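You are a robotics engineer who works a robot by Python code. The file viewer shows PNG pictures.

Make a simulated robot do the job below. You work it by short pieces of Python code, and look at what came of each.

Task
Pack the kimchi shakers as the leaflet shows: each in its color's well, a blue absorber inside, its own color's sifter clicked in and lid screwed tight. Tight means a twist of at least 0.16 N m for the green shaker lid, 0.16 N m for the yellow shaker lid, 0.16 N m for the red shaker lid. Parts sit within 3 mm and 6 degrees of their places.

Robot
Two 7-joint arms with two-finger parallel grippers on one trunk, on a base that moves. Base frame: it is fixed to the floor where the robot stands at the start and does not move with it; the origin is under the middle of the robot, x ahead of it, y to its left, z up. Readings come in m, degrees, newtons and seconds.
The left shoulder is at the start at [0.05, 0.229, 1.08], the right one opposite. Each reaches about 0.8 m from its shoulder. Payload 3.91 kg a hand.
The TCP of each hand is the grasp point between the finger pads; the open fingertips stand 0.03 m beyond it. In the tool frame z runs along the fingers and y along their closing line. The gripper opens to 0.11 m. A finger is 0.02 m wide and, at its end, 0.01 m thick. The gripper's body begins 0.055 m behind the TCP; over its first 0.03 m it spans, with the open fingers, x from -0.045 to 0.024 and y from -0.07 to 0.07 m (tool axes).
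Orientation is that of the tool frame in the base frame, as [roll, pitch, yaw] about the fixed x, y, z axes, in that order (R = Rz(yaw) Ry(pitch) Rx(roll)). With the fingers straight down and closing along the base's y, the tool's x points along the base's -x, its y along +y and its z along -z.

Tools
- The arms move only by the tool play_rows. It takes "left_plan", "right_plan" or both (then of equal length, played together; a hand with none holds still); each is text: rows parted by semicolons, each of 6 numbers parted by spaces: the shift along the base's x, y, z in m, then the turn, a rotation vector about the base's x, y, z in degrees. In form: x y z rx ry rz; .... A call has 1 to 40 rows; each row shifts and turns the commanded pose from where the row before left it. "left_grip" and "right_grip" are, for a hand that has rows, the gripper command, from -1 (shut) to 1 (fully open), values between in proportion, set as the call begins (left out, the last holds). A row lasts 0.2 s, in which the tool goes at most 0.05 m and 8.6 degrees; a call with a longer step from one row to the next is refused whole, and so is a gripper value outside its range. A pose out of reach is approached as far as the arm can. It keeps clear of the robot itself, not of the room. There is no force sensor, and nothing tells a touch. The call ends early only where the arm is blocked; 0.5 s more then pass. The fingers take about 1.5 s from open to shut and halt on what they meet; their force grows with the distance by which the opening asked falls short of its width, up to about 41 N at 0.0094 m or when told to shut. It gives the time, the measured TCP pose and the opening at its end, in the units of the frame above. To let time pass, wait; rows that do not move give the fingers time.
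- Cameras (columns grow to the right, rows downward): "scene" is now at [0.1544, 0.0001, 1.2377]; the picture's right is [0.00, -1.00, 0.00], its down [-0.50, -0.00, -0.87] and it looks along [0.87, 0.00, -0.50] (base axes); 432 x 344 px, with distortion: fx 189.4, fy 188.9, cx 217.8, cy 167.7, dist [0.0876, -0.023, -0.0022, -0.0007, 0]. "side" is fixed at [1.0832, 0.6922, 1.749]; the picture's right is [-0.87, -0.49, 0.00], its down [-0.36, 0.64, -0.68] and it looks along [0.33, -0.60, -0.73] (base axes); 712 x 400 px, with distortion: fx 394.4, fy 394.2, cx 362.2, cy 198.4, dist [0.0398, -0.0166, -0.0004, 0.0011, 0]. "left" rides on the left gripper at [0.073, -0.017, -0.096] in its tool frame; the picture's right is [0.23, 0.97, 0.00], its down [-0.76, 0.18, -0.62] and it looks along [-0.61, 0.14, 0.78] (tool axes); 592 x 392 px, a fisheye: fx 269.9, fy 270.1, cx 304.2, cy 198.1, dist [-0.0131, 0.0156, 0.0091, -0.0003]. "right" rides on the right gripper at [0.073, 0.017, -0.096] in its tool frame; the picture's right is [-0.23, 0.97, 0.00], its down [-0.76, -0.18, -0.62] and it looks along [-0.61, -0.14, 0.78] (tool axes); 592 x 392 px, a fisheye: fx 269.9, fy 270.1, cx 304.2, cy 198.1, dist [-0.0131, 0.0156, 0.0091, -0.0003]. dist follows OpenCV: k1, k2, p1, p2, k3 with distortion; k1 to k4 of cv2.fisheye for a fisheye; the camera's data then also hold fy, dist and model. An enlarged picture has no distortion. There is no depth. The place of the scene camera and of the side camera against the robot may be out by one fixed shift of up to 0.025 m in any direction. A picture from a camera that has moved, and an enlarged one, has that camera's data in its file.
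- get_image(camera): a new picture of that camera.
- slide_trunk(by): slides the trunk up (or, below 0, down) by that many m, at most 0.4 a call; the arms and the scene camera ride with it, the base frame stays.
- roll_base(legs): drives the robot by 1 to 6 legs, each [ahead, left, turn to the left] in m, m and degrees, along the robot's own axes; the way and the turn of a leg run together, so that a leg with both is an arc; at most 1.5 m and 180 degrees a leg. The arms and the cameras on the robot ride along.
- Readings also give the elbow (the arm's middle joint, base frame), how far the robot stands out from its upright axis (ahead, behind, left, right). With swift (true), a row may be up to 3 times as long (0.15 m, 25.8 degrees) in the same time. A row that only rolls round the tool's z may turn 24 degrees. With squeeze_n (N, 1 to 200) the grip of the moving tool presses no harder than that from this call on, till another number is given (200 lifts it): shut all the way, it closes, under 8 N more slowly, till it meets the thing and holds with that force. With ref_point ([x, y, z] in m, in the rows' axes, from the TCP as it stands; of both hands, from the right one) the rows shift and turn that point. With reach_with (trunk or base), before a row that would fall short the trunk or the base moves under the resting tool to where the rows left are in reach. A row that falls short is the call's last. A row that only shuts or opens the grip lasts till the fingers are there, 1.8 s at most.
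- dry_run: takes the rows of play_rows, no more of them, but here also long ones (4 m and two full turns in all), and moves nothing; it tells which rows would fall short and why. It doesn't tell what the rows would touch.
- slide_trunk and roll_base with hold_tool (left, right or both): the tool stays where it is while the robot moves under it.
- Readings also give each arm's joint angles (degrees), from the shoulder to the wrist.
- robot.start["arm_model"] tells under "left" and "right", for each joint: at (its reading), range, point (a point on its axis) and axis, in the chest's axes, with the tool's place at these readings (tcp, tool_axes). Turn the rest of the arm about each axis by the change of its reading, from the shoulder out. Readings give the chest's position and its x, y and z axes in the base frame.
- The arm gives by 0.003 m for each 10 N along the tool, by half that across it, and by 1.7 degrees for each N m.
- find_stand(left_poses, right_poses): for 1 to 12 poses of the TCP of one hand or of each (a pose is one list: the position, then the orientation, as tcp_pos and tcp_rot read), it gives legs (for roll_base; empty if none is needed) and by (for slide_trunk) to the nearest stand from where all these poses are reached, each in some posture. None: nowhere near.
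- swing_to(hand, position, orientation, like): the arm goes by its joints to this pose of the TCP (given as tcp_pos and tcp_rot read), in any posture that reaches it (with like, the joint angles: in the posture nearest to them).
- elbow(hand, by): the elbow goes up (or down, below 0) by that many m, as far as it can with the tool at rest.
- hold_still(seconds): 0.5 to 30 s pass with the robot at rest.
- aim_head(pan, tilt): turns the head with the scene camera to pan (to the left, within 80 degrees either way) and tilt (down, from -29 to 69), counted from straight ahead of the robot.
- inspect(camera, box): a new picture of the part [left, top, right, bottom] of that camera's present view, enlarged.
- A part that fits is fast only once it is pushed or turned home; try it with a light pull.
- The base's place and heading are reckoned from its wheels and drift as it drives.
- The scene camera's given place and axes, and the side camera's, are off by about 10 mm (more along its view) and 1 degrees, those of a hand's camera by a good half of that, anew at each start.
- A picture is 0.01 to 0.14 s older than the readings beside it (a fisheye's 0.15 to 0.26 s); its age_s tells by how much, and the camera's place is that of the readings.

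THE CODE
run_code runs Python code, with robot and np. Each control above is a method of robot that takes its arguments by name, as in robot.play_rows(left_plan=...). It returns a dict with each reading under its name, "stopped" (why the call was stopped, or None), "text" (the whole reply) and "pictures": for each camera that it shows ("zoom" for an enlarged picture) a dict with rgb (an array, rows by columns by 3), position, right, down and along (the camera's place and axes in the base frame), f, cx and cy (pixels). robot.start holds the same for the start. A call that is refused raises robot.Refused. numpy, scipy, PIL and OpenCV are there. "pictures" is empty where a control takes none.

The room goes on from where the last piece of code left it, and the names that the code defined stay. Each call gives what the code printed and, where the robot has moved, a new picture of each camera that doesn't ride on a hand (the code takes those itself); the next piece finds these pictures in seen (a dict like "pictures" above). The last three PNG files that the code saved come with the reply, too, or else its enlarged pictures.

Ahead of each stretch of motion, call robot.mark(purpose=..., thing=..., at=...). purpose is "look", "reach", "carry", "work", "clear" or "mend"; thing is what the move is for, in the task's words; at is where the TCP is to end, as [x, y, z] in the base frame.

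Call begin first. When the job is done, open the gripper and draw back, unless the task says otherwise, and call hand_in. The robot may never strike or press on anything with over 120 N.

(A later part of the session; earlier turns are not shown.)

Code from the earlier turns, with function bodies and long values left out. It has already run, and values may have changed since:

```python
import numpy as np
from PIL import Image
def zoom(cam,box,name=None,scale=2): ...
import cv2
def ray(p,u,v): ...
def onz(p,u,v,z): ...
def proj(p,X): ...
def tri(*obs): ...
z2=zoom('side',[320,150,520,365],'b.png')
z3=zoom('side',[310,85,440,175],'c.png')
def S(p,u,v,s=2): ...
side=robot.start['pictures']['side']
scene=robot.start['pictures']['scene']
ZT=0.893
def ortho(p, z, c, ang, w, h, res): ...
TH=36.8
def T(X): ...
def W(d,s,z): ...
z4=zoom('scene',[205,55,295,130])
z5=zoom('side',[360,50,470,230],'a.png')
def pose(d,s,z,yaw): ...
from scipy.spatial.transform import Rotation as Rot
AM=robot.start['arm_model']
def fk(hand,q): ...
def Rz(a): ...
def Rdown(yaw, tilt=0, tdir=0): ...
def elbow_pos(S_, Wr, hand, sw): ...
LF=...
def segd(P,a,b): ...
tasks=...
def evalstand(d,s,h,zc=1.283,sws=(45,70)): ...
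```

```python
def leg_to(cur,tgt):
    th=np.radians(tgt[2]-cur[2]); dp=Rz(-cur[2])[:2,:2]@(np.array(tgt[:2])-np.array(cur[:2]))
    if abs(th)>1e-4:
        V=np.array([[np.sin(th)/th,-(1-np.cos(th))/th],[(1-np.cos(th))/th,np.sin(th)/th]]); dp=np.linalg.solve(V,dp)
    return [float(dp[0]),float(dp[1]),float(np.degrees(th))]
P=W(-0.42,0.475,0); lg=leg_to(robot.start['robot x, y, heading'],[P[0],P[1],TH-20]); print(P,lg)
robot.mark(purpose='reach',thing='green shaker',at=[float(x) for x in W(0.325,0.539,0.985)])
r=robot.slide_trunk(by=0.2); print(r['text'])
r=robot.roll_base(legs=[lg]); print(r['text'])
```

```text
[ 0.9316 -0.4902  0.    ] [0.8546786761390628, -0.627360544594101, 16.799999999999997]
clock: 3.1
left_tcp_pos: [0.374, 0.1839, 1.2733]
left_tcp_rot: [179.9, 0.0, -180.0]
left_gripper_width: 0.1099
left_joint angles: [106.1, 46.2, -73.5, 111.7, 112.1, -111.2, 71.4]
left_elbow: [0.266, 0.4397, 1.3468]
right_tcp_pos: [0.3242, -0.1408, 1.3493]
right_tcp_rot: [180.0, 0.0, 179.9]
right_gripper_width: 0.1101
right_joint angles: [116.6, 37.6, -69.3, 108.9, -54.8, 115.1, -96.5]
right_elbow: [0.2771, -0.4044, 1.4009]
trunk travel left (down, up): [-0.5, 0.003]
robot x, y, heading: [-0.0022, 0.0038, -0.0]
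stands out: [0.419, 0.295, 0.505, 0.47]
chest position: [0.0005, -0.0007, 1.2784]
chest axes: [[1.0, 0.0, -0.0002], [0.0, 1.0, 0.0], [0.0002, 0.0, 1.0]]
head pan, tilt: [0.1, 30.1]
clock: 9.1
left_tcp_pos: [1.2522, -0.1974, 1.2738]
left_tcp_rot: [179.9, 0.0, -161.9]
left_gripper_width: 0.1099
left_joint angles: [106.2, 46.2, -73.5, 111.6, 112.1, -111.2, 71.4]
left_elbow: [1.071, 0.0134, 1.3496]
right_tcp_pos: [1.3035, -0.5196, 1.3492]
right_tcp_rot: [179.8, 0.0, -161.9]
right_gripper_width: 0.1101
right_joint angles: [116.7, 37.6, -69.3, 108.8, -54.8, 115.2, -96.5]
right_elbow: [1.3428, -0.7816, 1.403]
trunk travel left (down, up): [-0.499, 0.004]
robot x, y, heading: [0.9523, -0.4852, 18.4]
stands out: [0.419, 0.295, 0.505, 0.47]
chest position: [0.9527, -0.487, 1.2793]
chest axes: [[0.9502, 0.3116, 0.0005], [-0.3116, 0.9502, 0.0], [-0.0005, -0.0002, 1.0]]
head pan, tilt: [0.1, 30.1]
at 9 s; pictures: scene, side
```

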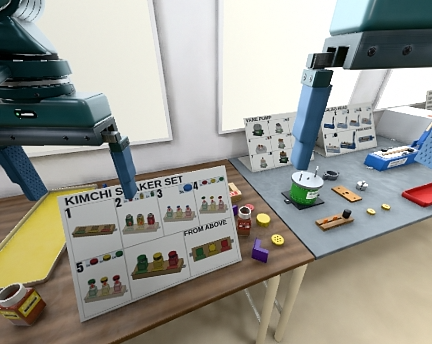

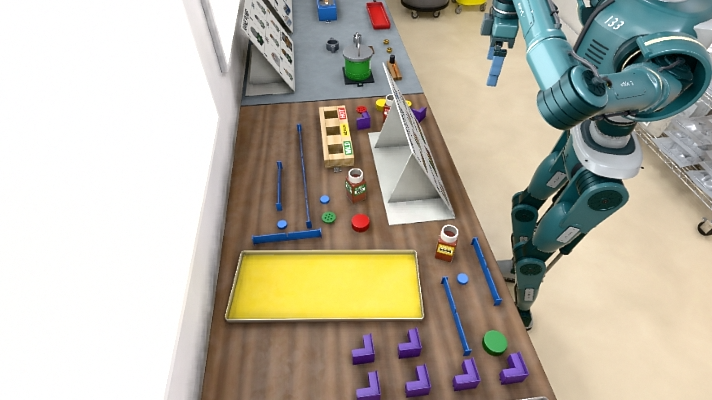

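```python
zb=zoom('side',[440,90,700,350],'a.png')
zr=zoom('scene',[225,180,305,275],'b.png')
zl=zoom('scene',[60,160,250,325],'c.png')
print(T(list(r['robot x, y, heading'][:2])+[0]))
for z in (0,0.45,0.89,1.0,1.28): print(z,proj(zb,[0.9523,-0.4852,z])*2)
```

```text
[-0.4004  0.4666  0.    ]
0 [[748.7305 641.3078]]
0.45 [[837.181 472.134]]
0.89 [[967.3613 223.1463]]
1.0 [[1010.7445  140.1699]]
1.28 [[1152.5751 -131.1007]]
at 9 s; pictures: a.png, b.png, c.png
```

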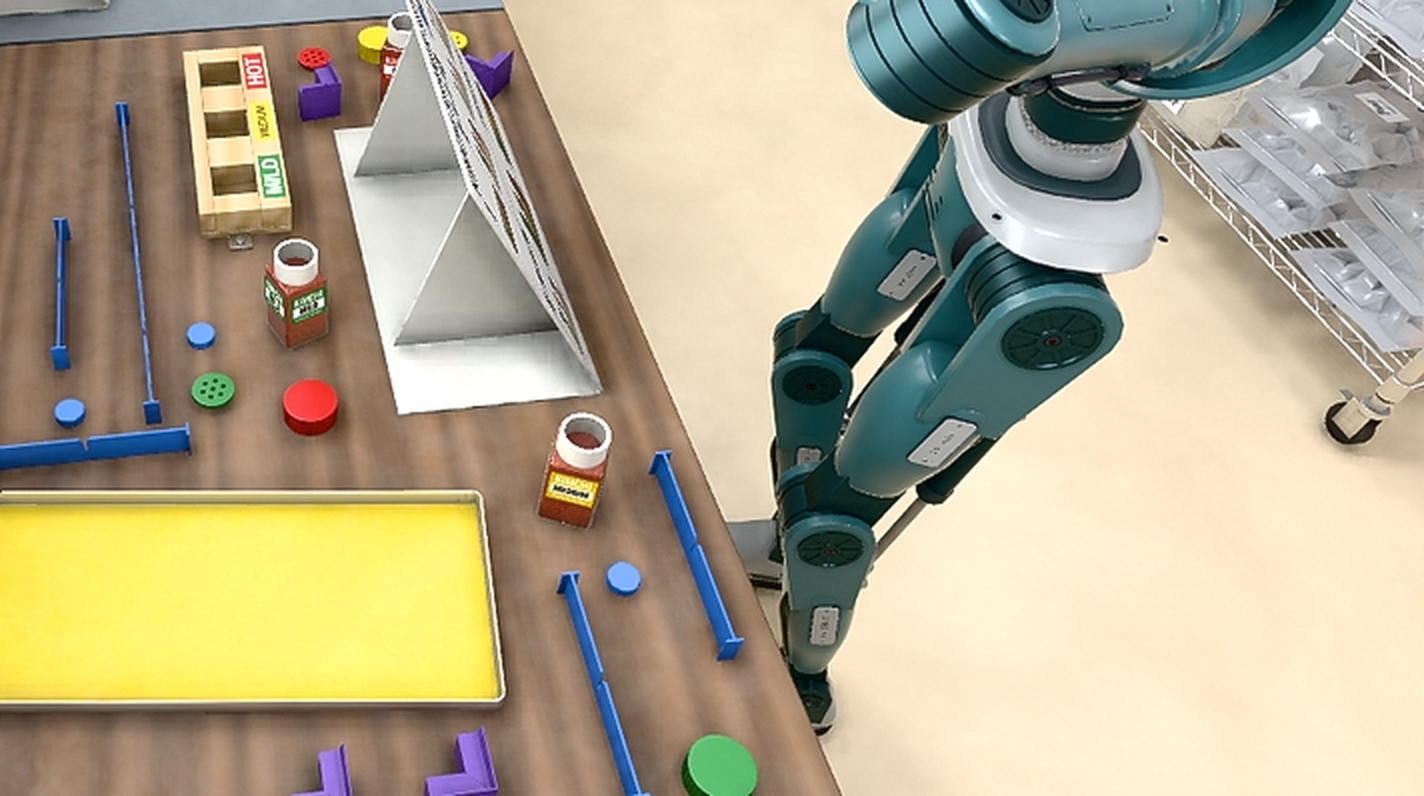

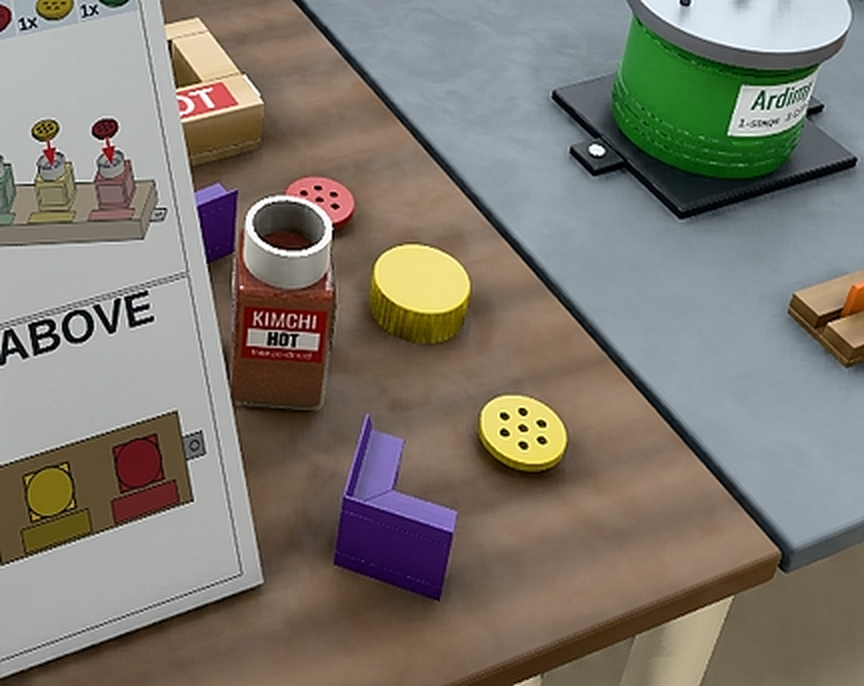

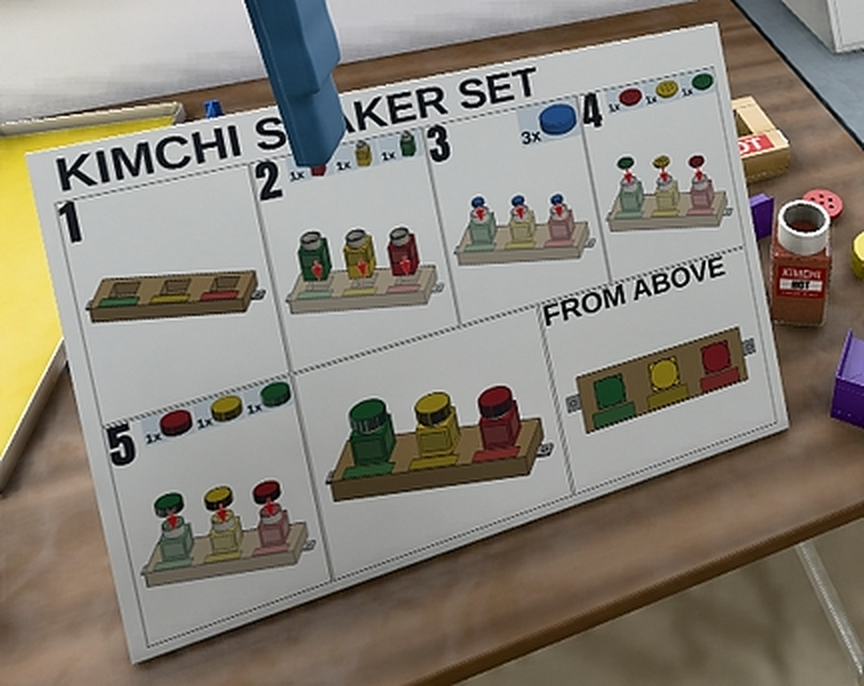

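```python
robot.mark(purpose='look',thing='table edge and parts',at=[1.2522,-0.1974,1.2738])
r=robot.aim_head(pan=12,tilt=60); print(r['text'])
p=robot.get_image(camera='scene')['pictures']['scene']
Image.fromarray(p['rgb']).resize((1296,1032),Image.LANCZOS).save('a.png')
print({a:b for a,b in p.items() if a!='rgb'})
zoom('side',[490,100,660,270],'b.png')
```

```text
clock: 10.5
left_tcp_pos: [1.2521, -0.1967, 1.2729]
left_tcp_rot: [179.9, 0.0, -161.9]
left_gripper_width: 0.1099
left_joint angles: [106.2, 46.2, -73.5, 111.6, 112.1, -111.2, 71.4]
left_elbow: [1.071, 0.0134, 1.3496]
right_tcp_pos: [1.3048, -0.5189, 1.3496]
right_tcp_rot: [179.8, 0.0, -161.9]
right_gripper_width: 0.1101
right_joint angles: [116.7, 37.6, -69.3, 108.8, -54.8, 115.2, -96.5]
right_elbow: [1.3428, -0.7816, 1.403]
trunk travel left (down, up): [-0.499, 0.004]
robot x, y, heading: [0.9526, -0.4853, 18.4]
stands out: [0.419, 0.295, 0.505, 0.47]
chest position: [0.954, -0.4872, 1.2783]
chest axes: [[0.9502, 0.3117, 0.0], [-0.3117, 0.9502, 0.0], [0.0, 0.0, 1.0]]
head pan, tilt: [12.1, 60.0]
{'position': array([ 1.0566, -0.4342,  1.3801]), 'right': array([ 0.5035, -0.864 ,  0.    ]), 'down': array([-0.7485, -0.4362, -0.4994]), 'along': array([ 0.4315,  0.2515, -0.8664]), 'f': 189.4, 'cx': 217.8, 'cy': 167.7, 'fy': 188.9, 'dist': array([ 0.0876, -0.023 , -0.0022, -0.0007,  0.    ]), 'model': 'radial', 'age_s': 0.052}
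at 10 s; pictures: scene, side, a.png, b.png
```

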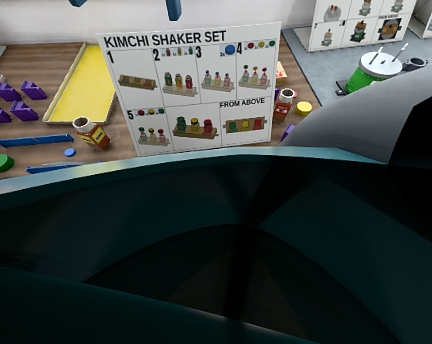

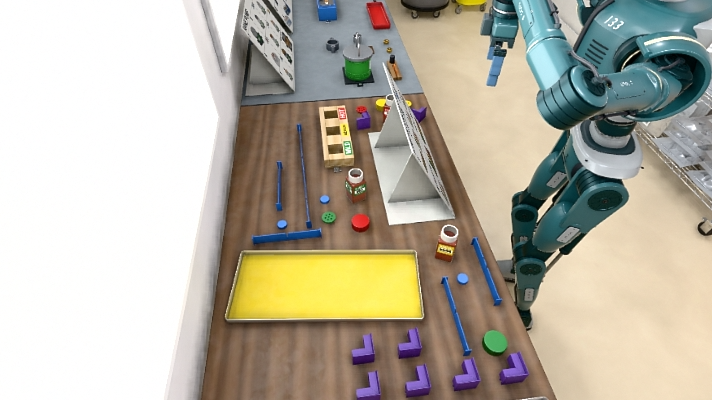

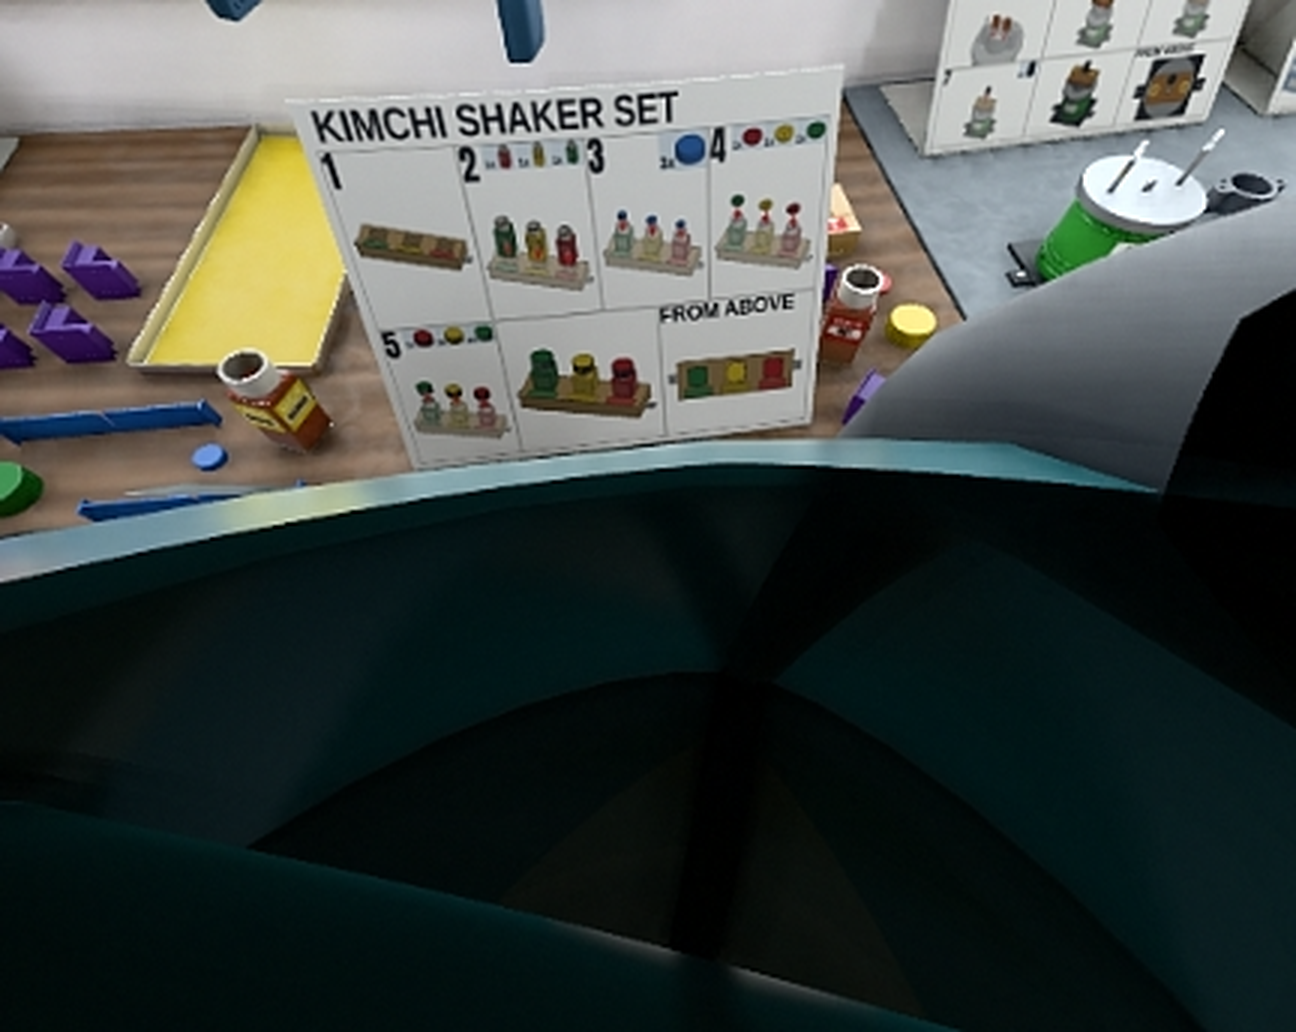

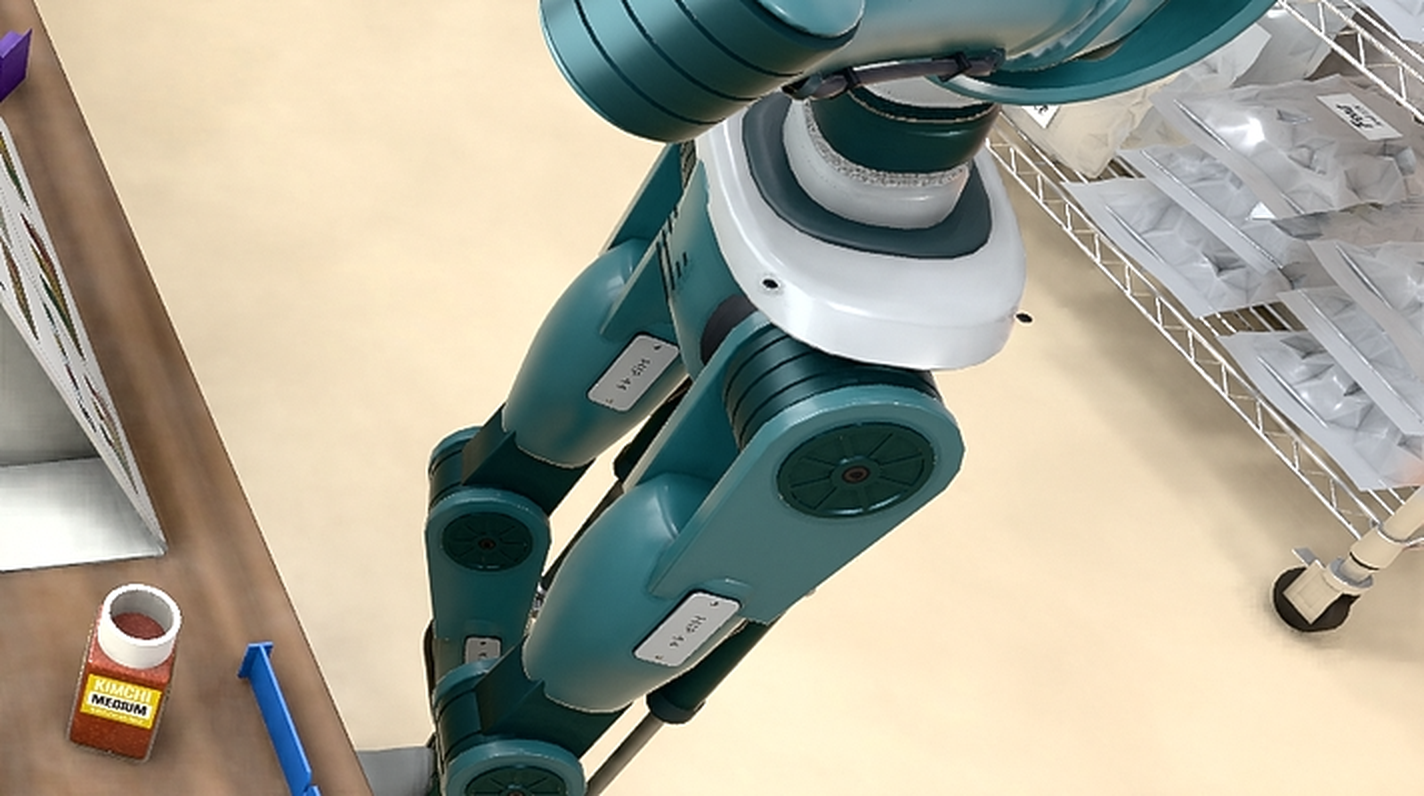

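```python
zb=zoom('side',[490,100,660,270])
def inrob(p,u,v,axis,val,base):
    o,d=ray(p,u,v); R=Rz(base[2]); o=R.T@(o-np.array([base[0],base[1],0])); d=R.T@d
    return o+d*(val-o[axis])/d[axis]
B=r['robot x, y, heading']
print('hip',[inrob(*S(zb,855,473),1,y,B) for y in (0.15,0.17,0.19,0.21)])
print('knee R inner',[inrob(*S(zb,486,543),1,y,B) for y in (-0.03,-0.05,-0.07)])
print('knee L',[inrob(*S(zb,516,790),1,y,B) for y in (0.15,0.17,0.19)])
print('waist ring',[inrob(*S(zb,880,160),1,y,B) for y in (0,0.03,0.06)])
for nm,uv,ys in [('skirt front',(700,160),(0,-0.05)),('skirt front2',(712,225),(0.04,0.08)),('skirt corner',(790,330),(0.12,0.15)),('pelvis front',(668,280),(0,0.03)),('thigh plate inner',(700,370),(0.06,0.08)),('thigh plate outer',(745,450),(0.15,0.18)),('thigh bulge',(560,560),(0.08,0.11)),('hip back',(962,450),(0.15,0.18))]:
    print(nm,[inrob(*S(zb,*uv),1,y,B) for y in ys])
# where the side camera sees the right fingertips against the readings
zf=zoom('side',[470,20,530,95],'a.png')
def tool(r,h):
    return np.array(r[h+'_tcp_pos']),Rot.from_euler('xyz',r[h+'_tcp_rot'],degrees=True).as_matrix()
pp,RR=tool(r,'right')
print([proj(zf,pp+RR@np.array([0,y,0.03]))*2 for y in (-0.06,0.06)])
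```

```text
hip [array([-0.0583,  0.15  ,  0.8788]), array([-0.0464,  0.17  ,  0.8976]), array([-0.0344,  0.19  ,  0.9164]), array([-0.0224,  0.21  ,  0.9352])]
knee R inner [array([ 0.0677, -0.03  ,  0.5762]), array([ 0.06 , -0.05 ,  0.555]), array([ 0.0522, -0.07  ,  0.5338])]
knee L [array([0.0337, 0.15  , 0.4869]), array([0.0437, 0.17  , 0.5142]), array([0.0536, 0.19  , 0.5414])]
waist ring [array([-0.0484,  0.    ,  1.0129]), array([-0.0332,  0.03  ,  1.0335]), array([-0.018,  0.06 ,  1.054])]
skirt front [array([0.056 , 0.    , 0.9977]), array([ 0.0356, -0.05  ,  0.9628])]
skirt front2 [array([0.0472, 0.04  , 0.9769]), array([0.0645, 0.08  , 1.0067])]
skirt corner [array([0.0091, 0.12  , 0.9639]), array([0.0243, 0.15  , 0.9886])]
pelvis front [array([0.0403, 0.    , 0.8963]), array([0.053 , 0.03  , 0.9201])]
thigh plate inner [array([0.0191, 0.06  , 0.8706]), array([0.0285, 0.08  , 0.8878])]
thigh plate outer [array([0.0113, 0.15  , 0.8863]), array([0.027 , 0.18  , 0.9142])]
thigh bulge [array([0.0547, 0.08  , 0.6856]), array([0.068 , 0.11  , 0.7176])]
hip back [array([-0.1081,  0.15  ,  0.9101]), array([-0.0886,  0.18  ,  0.9373])]
[array([[ 760.2025, -308.483 ]]), array([[ 782.2941, -136.2167]])]
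at 10 s; pictures: a.png
```

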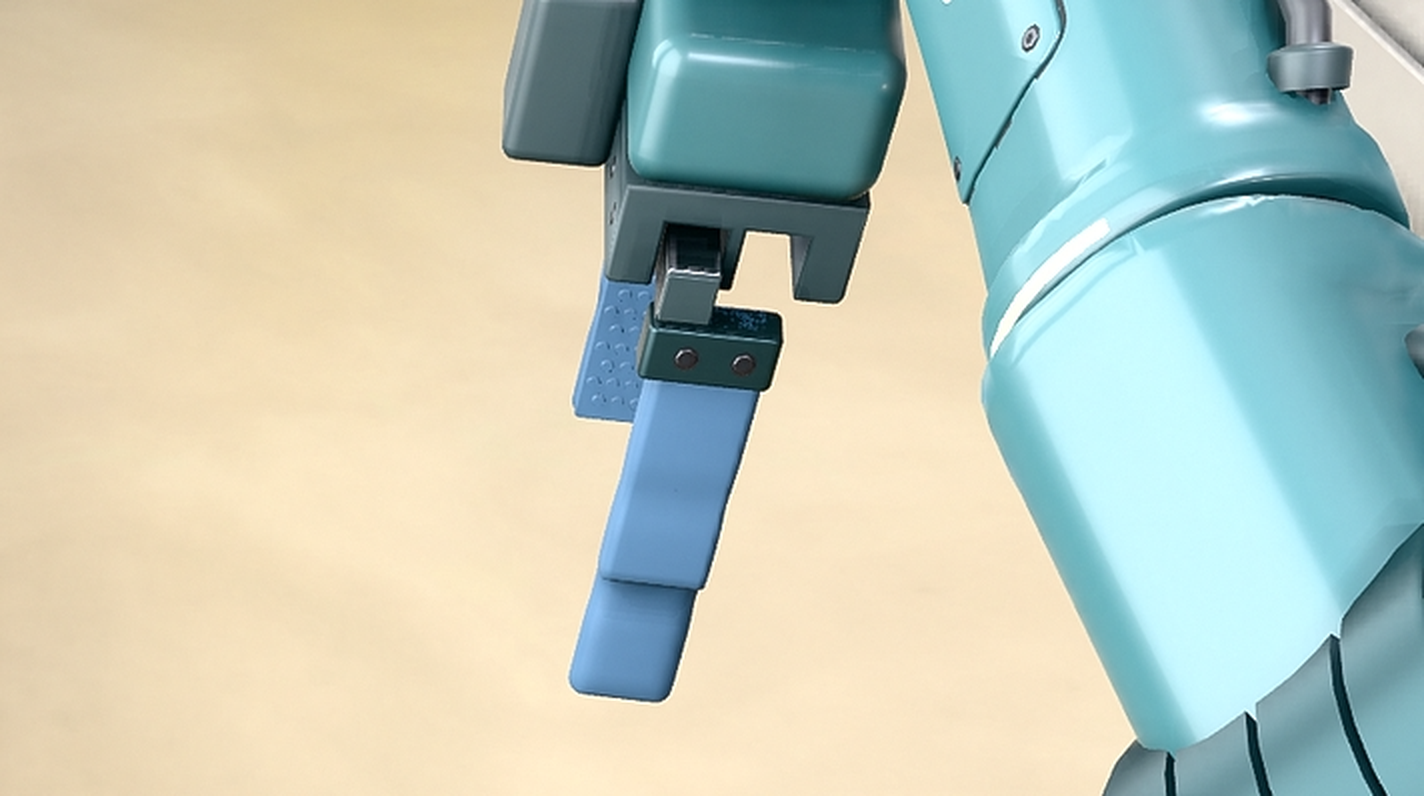

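```python
pp,RR=tool(r,'left')
for y,uv in ((0.065,(620,695)),(-0.055,(620,420))):
    X=pp+RR@np.array([0,y,0.03]); print(proj(zf,X)*2, T(X), T(onz(*S(zf,*uv),X[2])))
# table corner and parts seen from the head camera at the earlier tilt
print('corner',T(onz(*S(zr,778,553),ZT)))
for k,(a,b) in {'hot':((289,227),(850,110)),'ylid':((421,277),(772,152)),'ysift':((523,427),(995,160)),'rsift':((321,199),(592,207))}.items():
    X,e=tri(S(zr,*a),S(z3,*b)); print(k,T(X),e)
```

```text
[[524.0267 812.5285]] [0.0333 0.5796 1.243 ] [-0.0038  0.5366  1.243 ]
[[519.6557 534.9615]] [-0.0052  0.466   1.2428] [-0.0478  0.416   1.2428]
corner [0.0141 0.0107 0.893 ]
hot [0.1609 0.1822 1.0022] [0.00018418982831840575, 0.00018418982831822954]
ylid [0.1751 0.0979 0.9308] [0.0009526052209736367, 0.0009526052209734171]
ysift [0.0823 0.1007 0.9239] [0.004100340707429532, 0.004100340707429555]
rsift [0.2525 0.1131 0.9207] [0.0007996283588814065, 0.0007996283588810847]
at 10 s; pictures: none, as the robot has not moved
```

```python
evalstand(-0.15,0.385,-18.4)
P=W(-0.155,0.385,0); lg=leg_to(B,[P[0],P[1],B[2]]); print(lg)
robot.mark(purpose='reach',thing='green shaker',at=[float(x) for x in W(0.325,0.539,0.985)])
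r=robot.roll_base(legs=[lg]); print(r['text'])
print(T(list(r['robot x, y, heading'][:2])+[0]))
def shot(cam,name=None,scale=2):
    p=robot.get_image(camera=cam)['pictures'][cam]
    if name: Image.fromarray(p['rgb']).resize((p['rgb'].shape[1]*scale,p['rgb'].shape[0]*scale),Image.LANCZOS).save(name)
    return p
L0=shot('left','a.png'); R0=shot('right','b.png'); r0=r
```

```text
stand -0.15 0.385 -18.4
   left mild 0.374(117/101) med 0.259(137/137) ab1 0.334(203/203) ab2 0.480(143/107) ab3 0.596(94/73) gs 0.472(134/113) rl 0.395(90/79) gl 0.469(265/265) wG 0.480(156/136) wY 0.531(149/127) wR 0.589(119/105)
   right hot 0.350(75/75) rs 0.460(150/150) ys 0.309(178/178) yl 0.392(155/155) wG 0.576(101/83) wY 0.556(114/105) wR 0.548(150/148)
[0.2583897294157488, 0.00022415292008400527, 0.0]
clock: 12.7
left_tcp_pos: [1.4992, -0.1123, 1.2734]
left_tcp_rot: [180.0, 0.0, -161.7]
left_gripper_width: 0.1099
left_joint angles: [106.2, 46.2, -73.5, 111.6, 112.1, -111.2, 71.4]
left_elbow: [1.3167, 0.0967, 1.3489]
right_tcp_pos: [1.552, -0.4354, 1.3495]
right_tcp_rot: [179.8, 0.0, -161.7]
right_gripper_width: 0.1101
right_joint angles: [116.7, 37.6, -69.3, 108.8, -54.8, 115.2, -96.5]
right_elbow: [1.5895, -0.7009, 1.4009]
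trunk travel left (down, up): [-0.499, 0.004]
robot x, y, heading: [1.2022, -0.4066, 18.1]
stands out: [0.42, 0.295, 0.505, 0.47]
chest position: [1.2, -0.4052, 1.279]
chest axes: [[0.9496, 0.3136, -0.0007], [-0.3136, 0.9496, 0.0], [0.0006, 0.0002, 1.0]]
head pan, tilt: [12.1, 60.1]
[-0.1532  0.3798  0.    ]
at 13 s; pictures: scene, side, a.png, b.png
```

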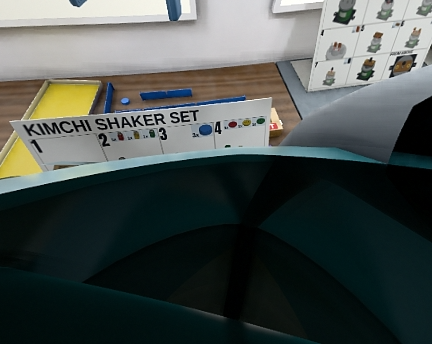

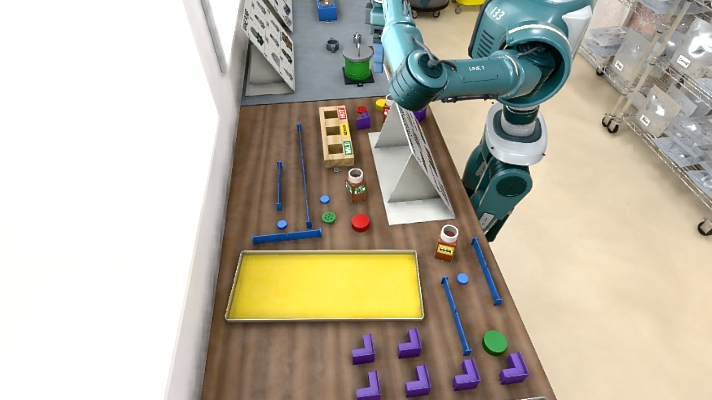

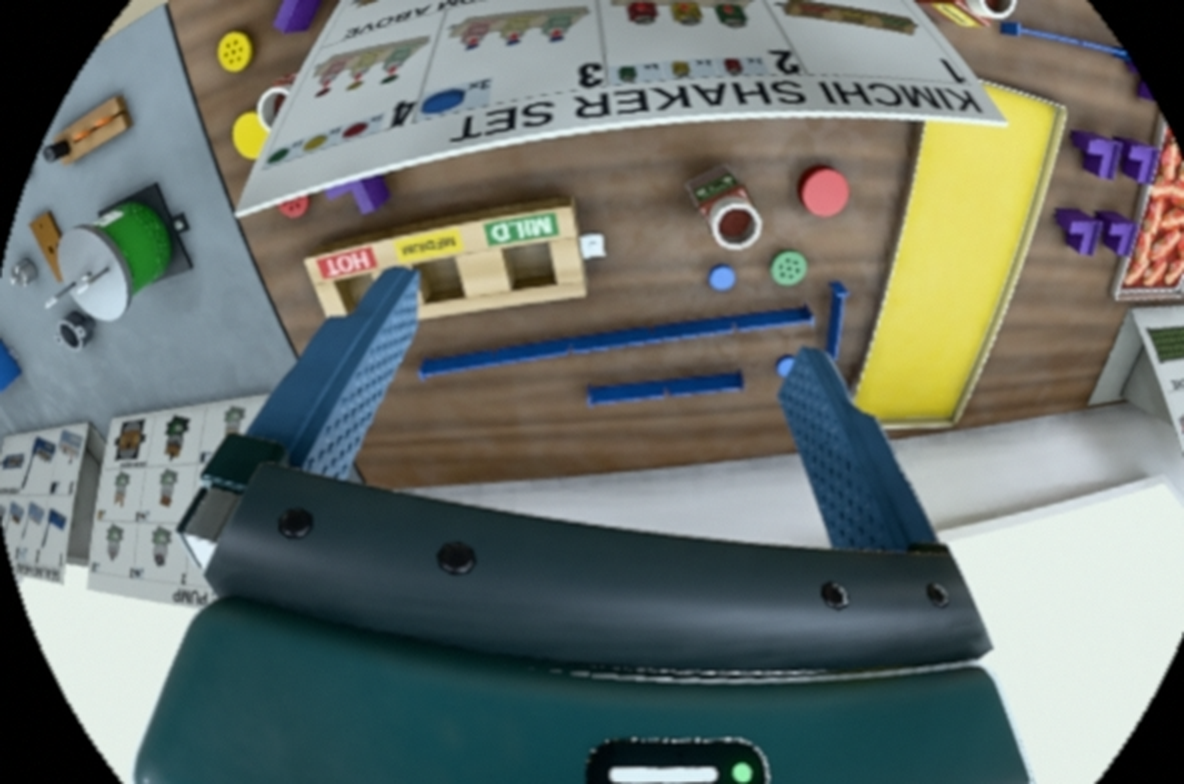

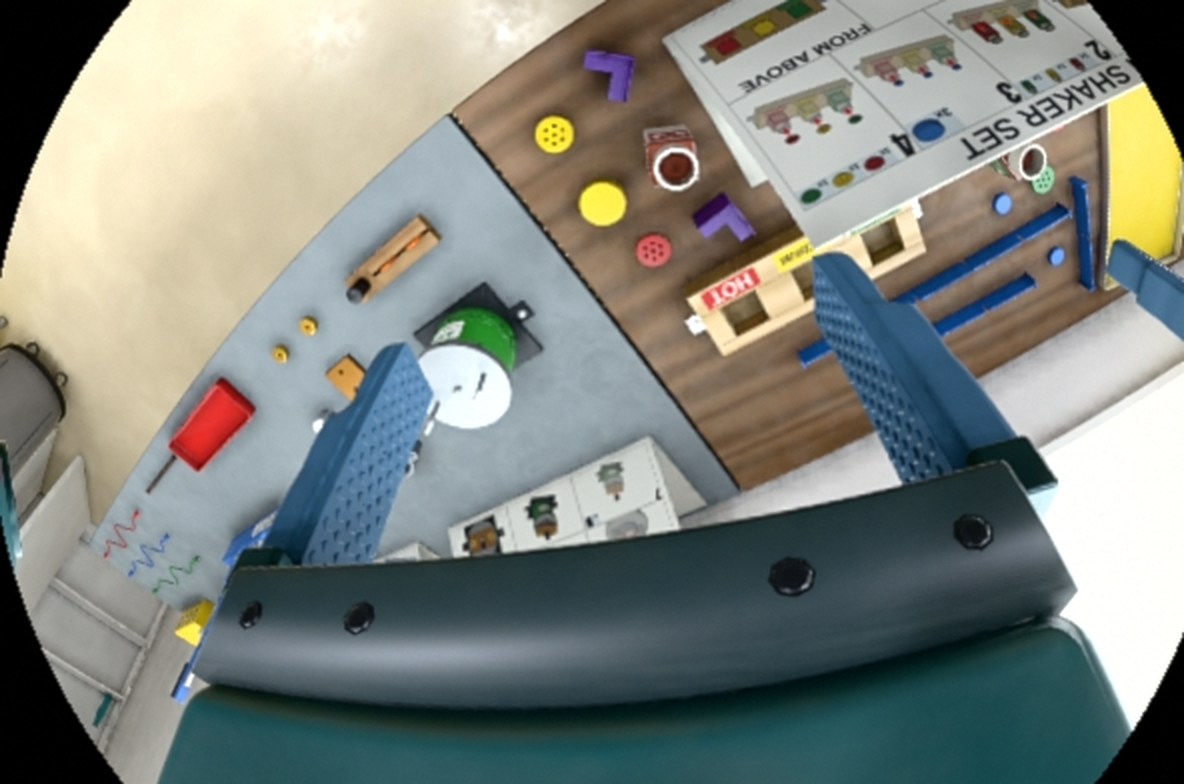

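```python
zL1=zoom('left',[145,80,310,175],'a.png')
zL2=zoom('left',[325,70,440,200],'b.png')
zR1=zoom('right',[330,90,480,190],'c.png')
for z in (zL1,zL2,zR1): print({a:(b if a!='rgb' else b.shape) for a,b in z.items()})
print({a:(b if a!='rgb' else b.shape) for a,b in L0.items()})
```

```text
{'position': array([ 1.4339, -0.1515,  1.3685]), 'right': array([-0.5216,  0.8532,  0.0008]), 'down': array([0.6673, 0.4073, 0.6236]), 'along': array([ 0.5317,  0.3257, -0.7818]), 'f': 789.7, 'cx': 573.5, 'cy': 542.4, 'age_s': 0.188, 'rgb': (592, 592, 3)}
{'position': array([ 1.4339, -0.1515,  1.3685]), 'right': array([-0.5216,  0.8532,  0.0008]), 'down': array([0.6673, 0.4073, 0.6236]), 'along': array([ 0.5317,  0.3257, -0.7818]), 'f': 1026.1, 'cx': -53.7, 'cy': 584.0, 'age_s': 0.188, 'rgb': (592, 592, 3)}
{'position': array([ 1.4771, -0.4419,  1.4449]), 'right': array([-0.0886,  0.9961,  0.0016]), 'down': array([0.7812, 0.0685, 0.6204]), 'along': array([ 0.6179,  0.0562, -0.7843]), 'f': 819.8, 'cx': -78.8, 'cy': 514.0, 'age_s': 0.188, 'rgb': (592, 592, 3)}
{'position': array([ 1.4339, -0.1515,  1.3685]), 'right': array([-0.5216,  0.8532,  0.0008]), 'down': array([0.6673, 0.4073, 0.6236]), 'along': array([ 0.5317,  0.3257, -0.7818]), 'f': 269.9, 'cx': 304.2, 'cy': 198.1, 'fy': 270.1, 'dist': array([-0.0131,  0.0156,  0.0091, -0.0003]), 'model': 'fisheye', 'age_s': 0.188, 'rgb': (392, 592, 3)}
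at 13 s; pictures: a.png, b.png, c.png
```

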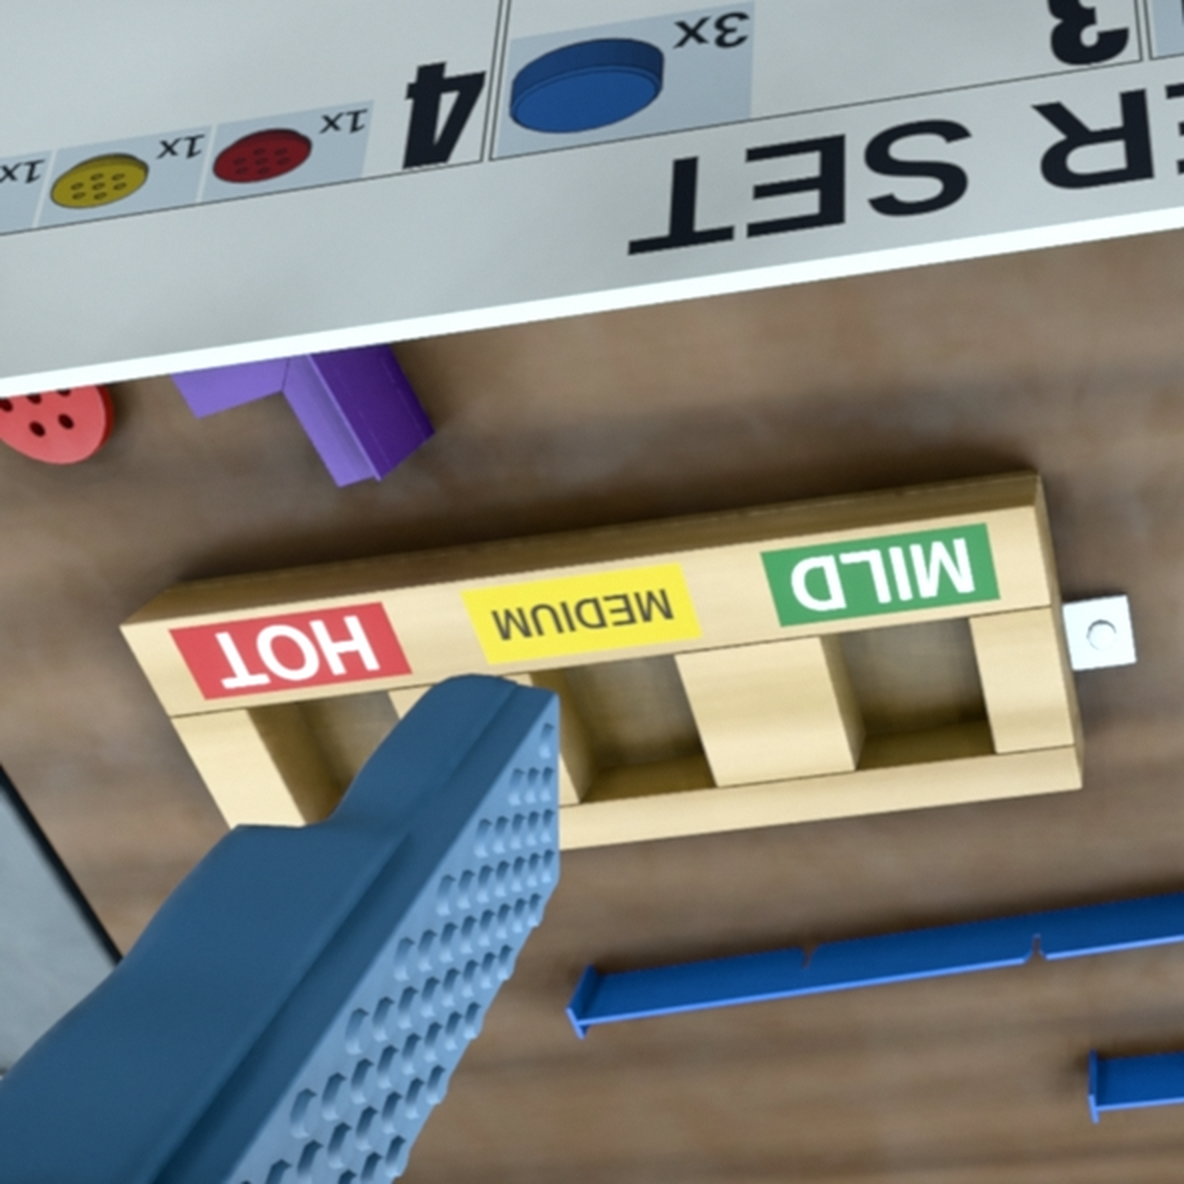

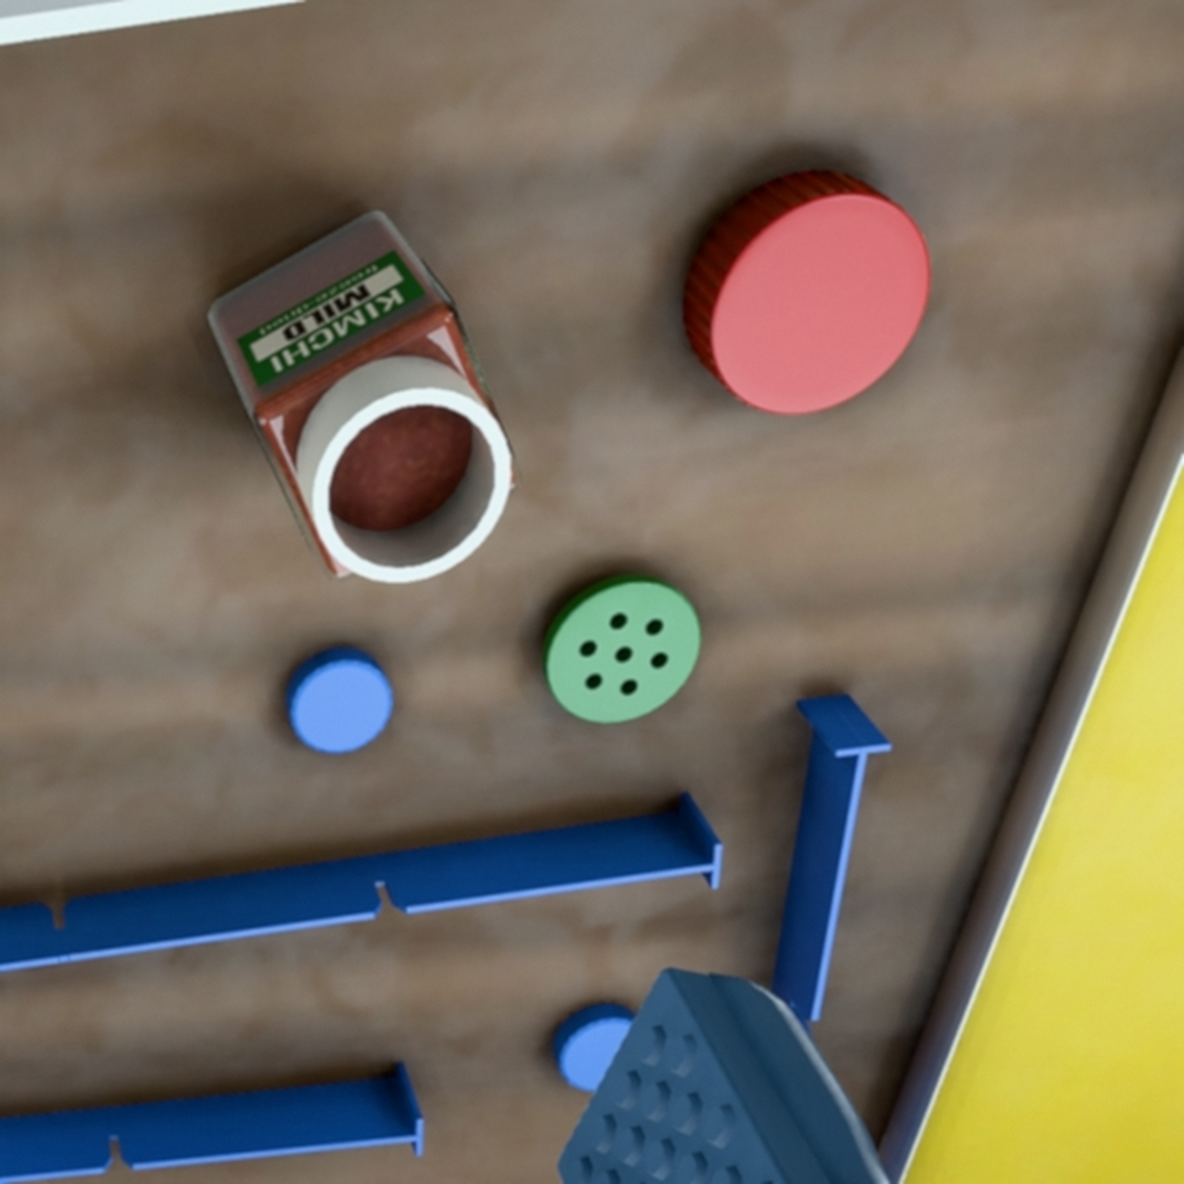

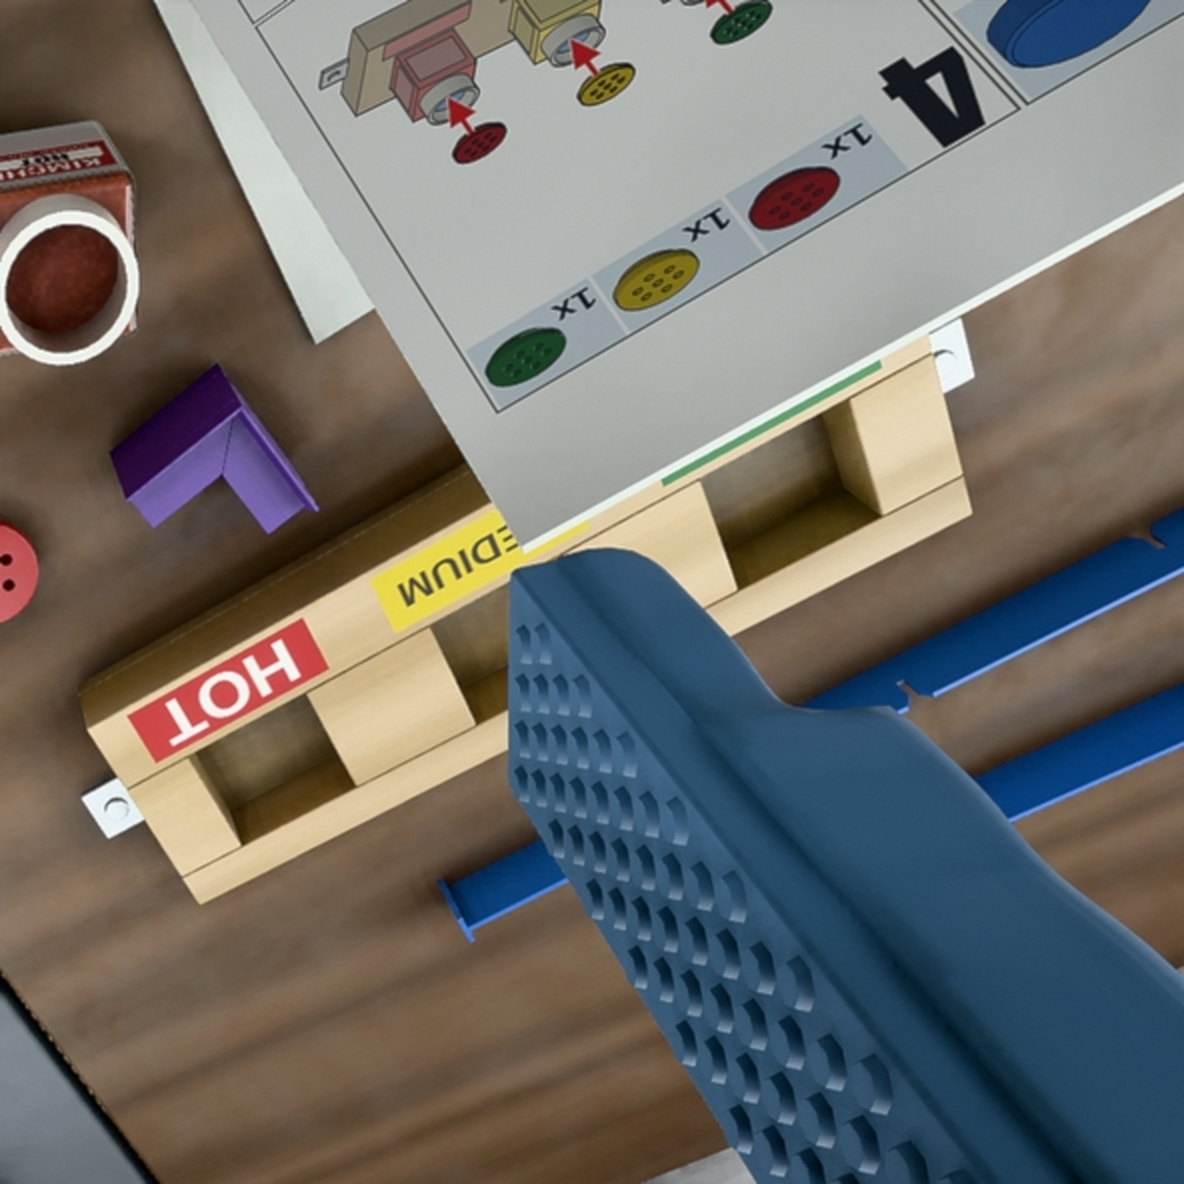

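```python
fL1=zoom('left',[165,120,235,190],None); fL2=zoom('left',[370,160,440,230],None)
fR1=zoom('right',[165,160,235,230],None); fR2=zoom('right',[385,115,455,185],None)
def mosaic(ps,name,cols=2,scale=1):
    ims=[p['rgb'] if isinstance(p,dict) else p for p in ps]; h=max(i.shape[0] for i in ims); w=max(i.shape[1] for i in ims)
    rows=(len(ims)+cols-1)//cols; M=np.zeros((rows*h,cols*w,3),np.uint8)
    for k,i in enumerate(ims): M[k//cols*h:k//cols*h+i.shape[0],k%cols*w:k%cols*w+i.shape[1]]=i
    im=Image.fromarray(M); im.resize((int(im.width*scale),int(im.height*scale)),Image.LANCZOS).save(name)
def draw(p,pts,col=(255,0,0),im=None,rad=3):
    im=p['rgb'].copy() if im is None else im
    for u,v in proj(p,pts):
        if abs(u)<5000 and abs(v)<5000: cv2.circle(im,(int(round(u*16)),int(round(v*16))),int(rad*16),col,1,cv2.LINE_AA,4)
    return im
ims=[]
for p,h in ((fL1,'left'),(fL2,'left'),(fR1,'right'),(fR2,'right')):
    pp,RR=tool(r0,h)
    ims.append(draw(p,[pp+RR@np.array([x,y,0.03]) for x in (-.01,.01) for y in (-.055,.055)]))
    print(h,RR.T@(p['position']-pp),RR.T@p['right'],RR.T@p['down'],RR.T@p['along'])
mosaic(ims,'a.png')
zR2=zoom('right',[220,10,400,150],'b.png')
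zR3=zoom('right',[480,60,570,150],'c.png')
```

```text
left [ 0.0743 -0.0167 -0.0951] [ 0.2273  0.9738 -0.0008] [-0.7614  0.1772 -0.6236] [-0.6071  0.1423  0.7818]
left [ 0.0743 -0.0167 -0.0951] [ 0.2273  0.9738 -0.0008] [-0.7614  0.1772 -0.6236] [-0.6071  0.1423  0.7818]
right [ 0.0732  0.0177 -0.0953] [-0.2286  0.9735  0.0018] [-0.7632 -0.1781 -0.621 ] [-0.6043 -0.1434  0.7838]
right [ 0.0732  0.0177 -0.0953] [-0.2286  0.9735  0.0018] [-0.7632 -0.1781 -0.621 ] [-0.6043 -0.1434  0.7838]
at 13 s; pictures: a.png, b.png, c.png
```

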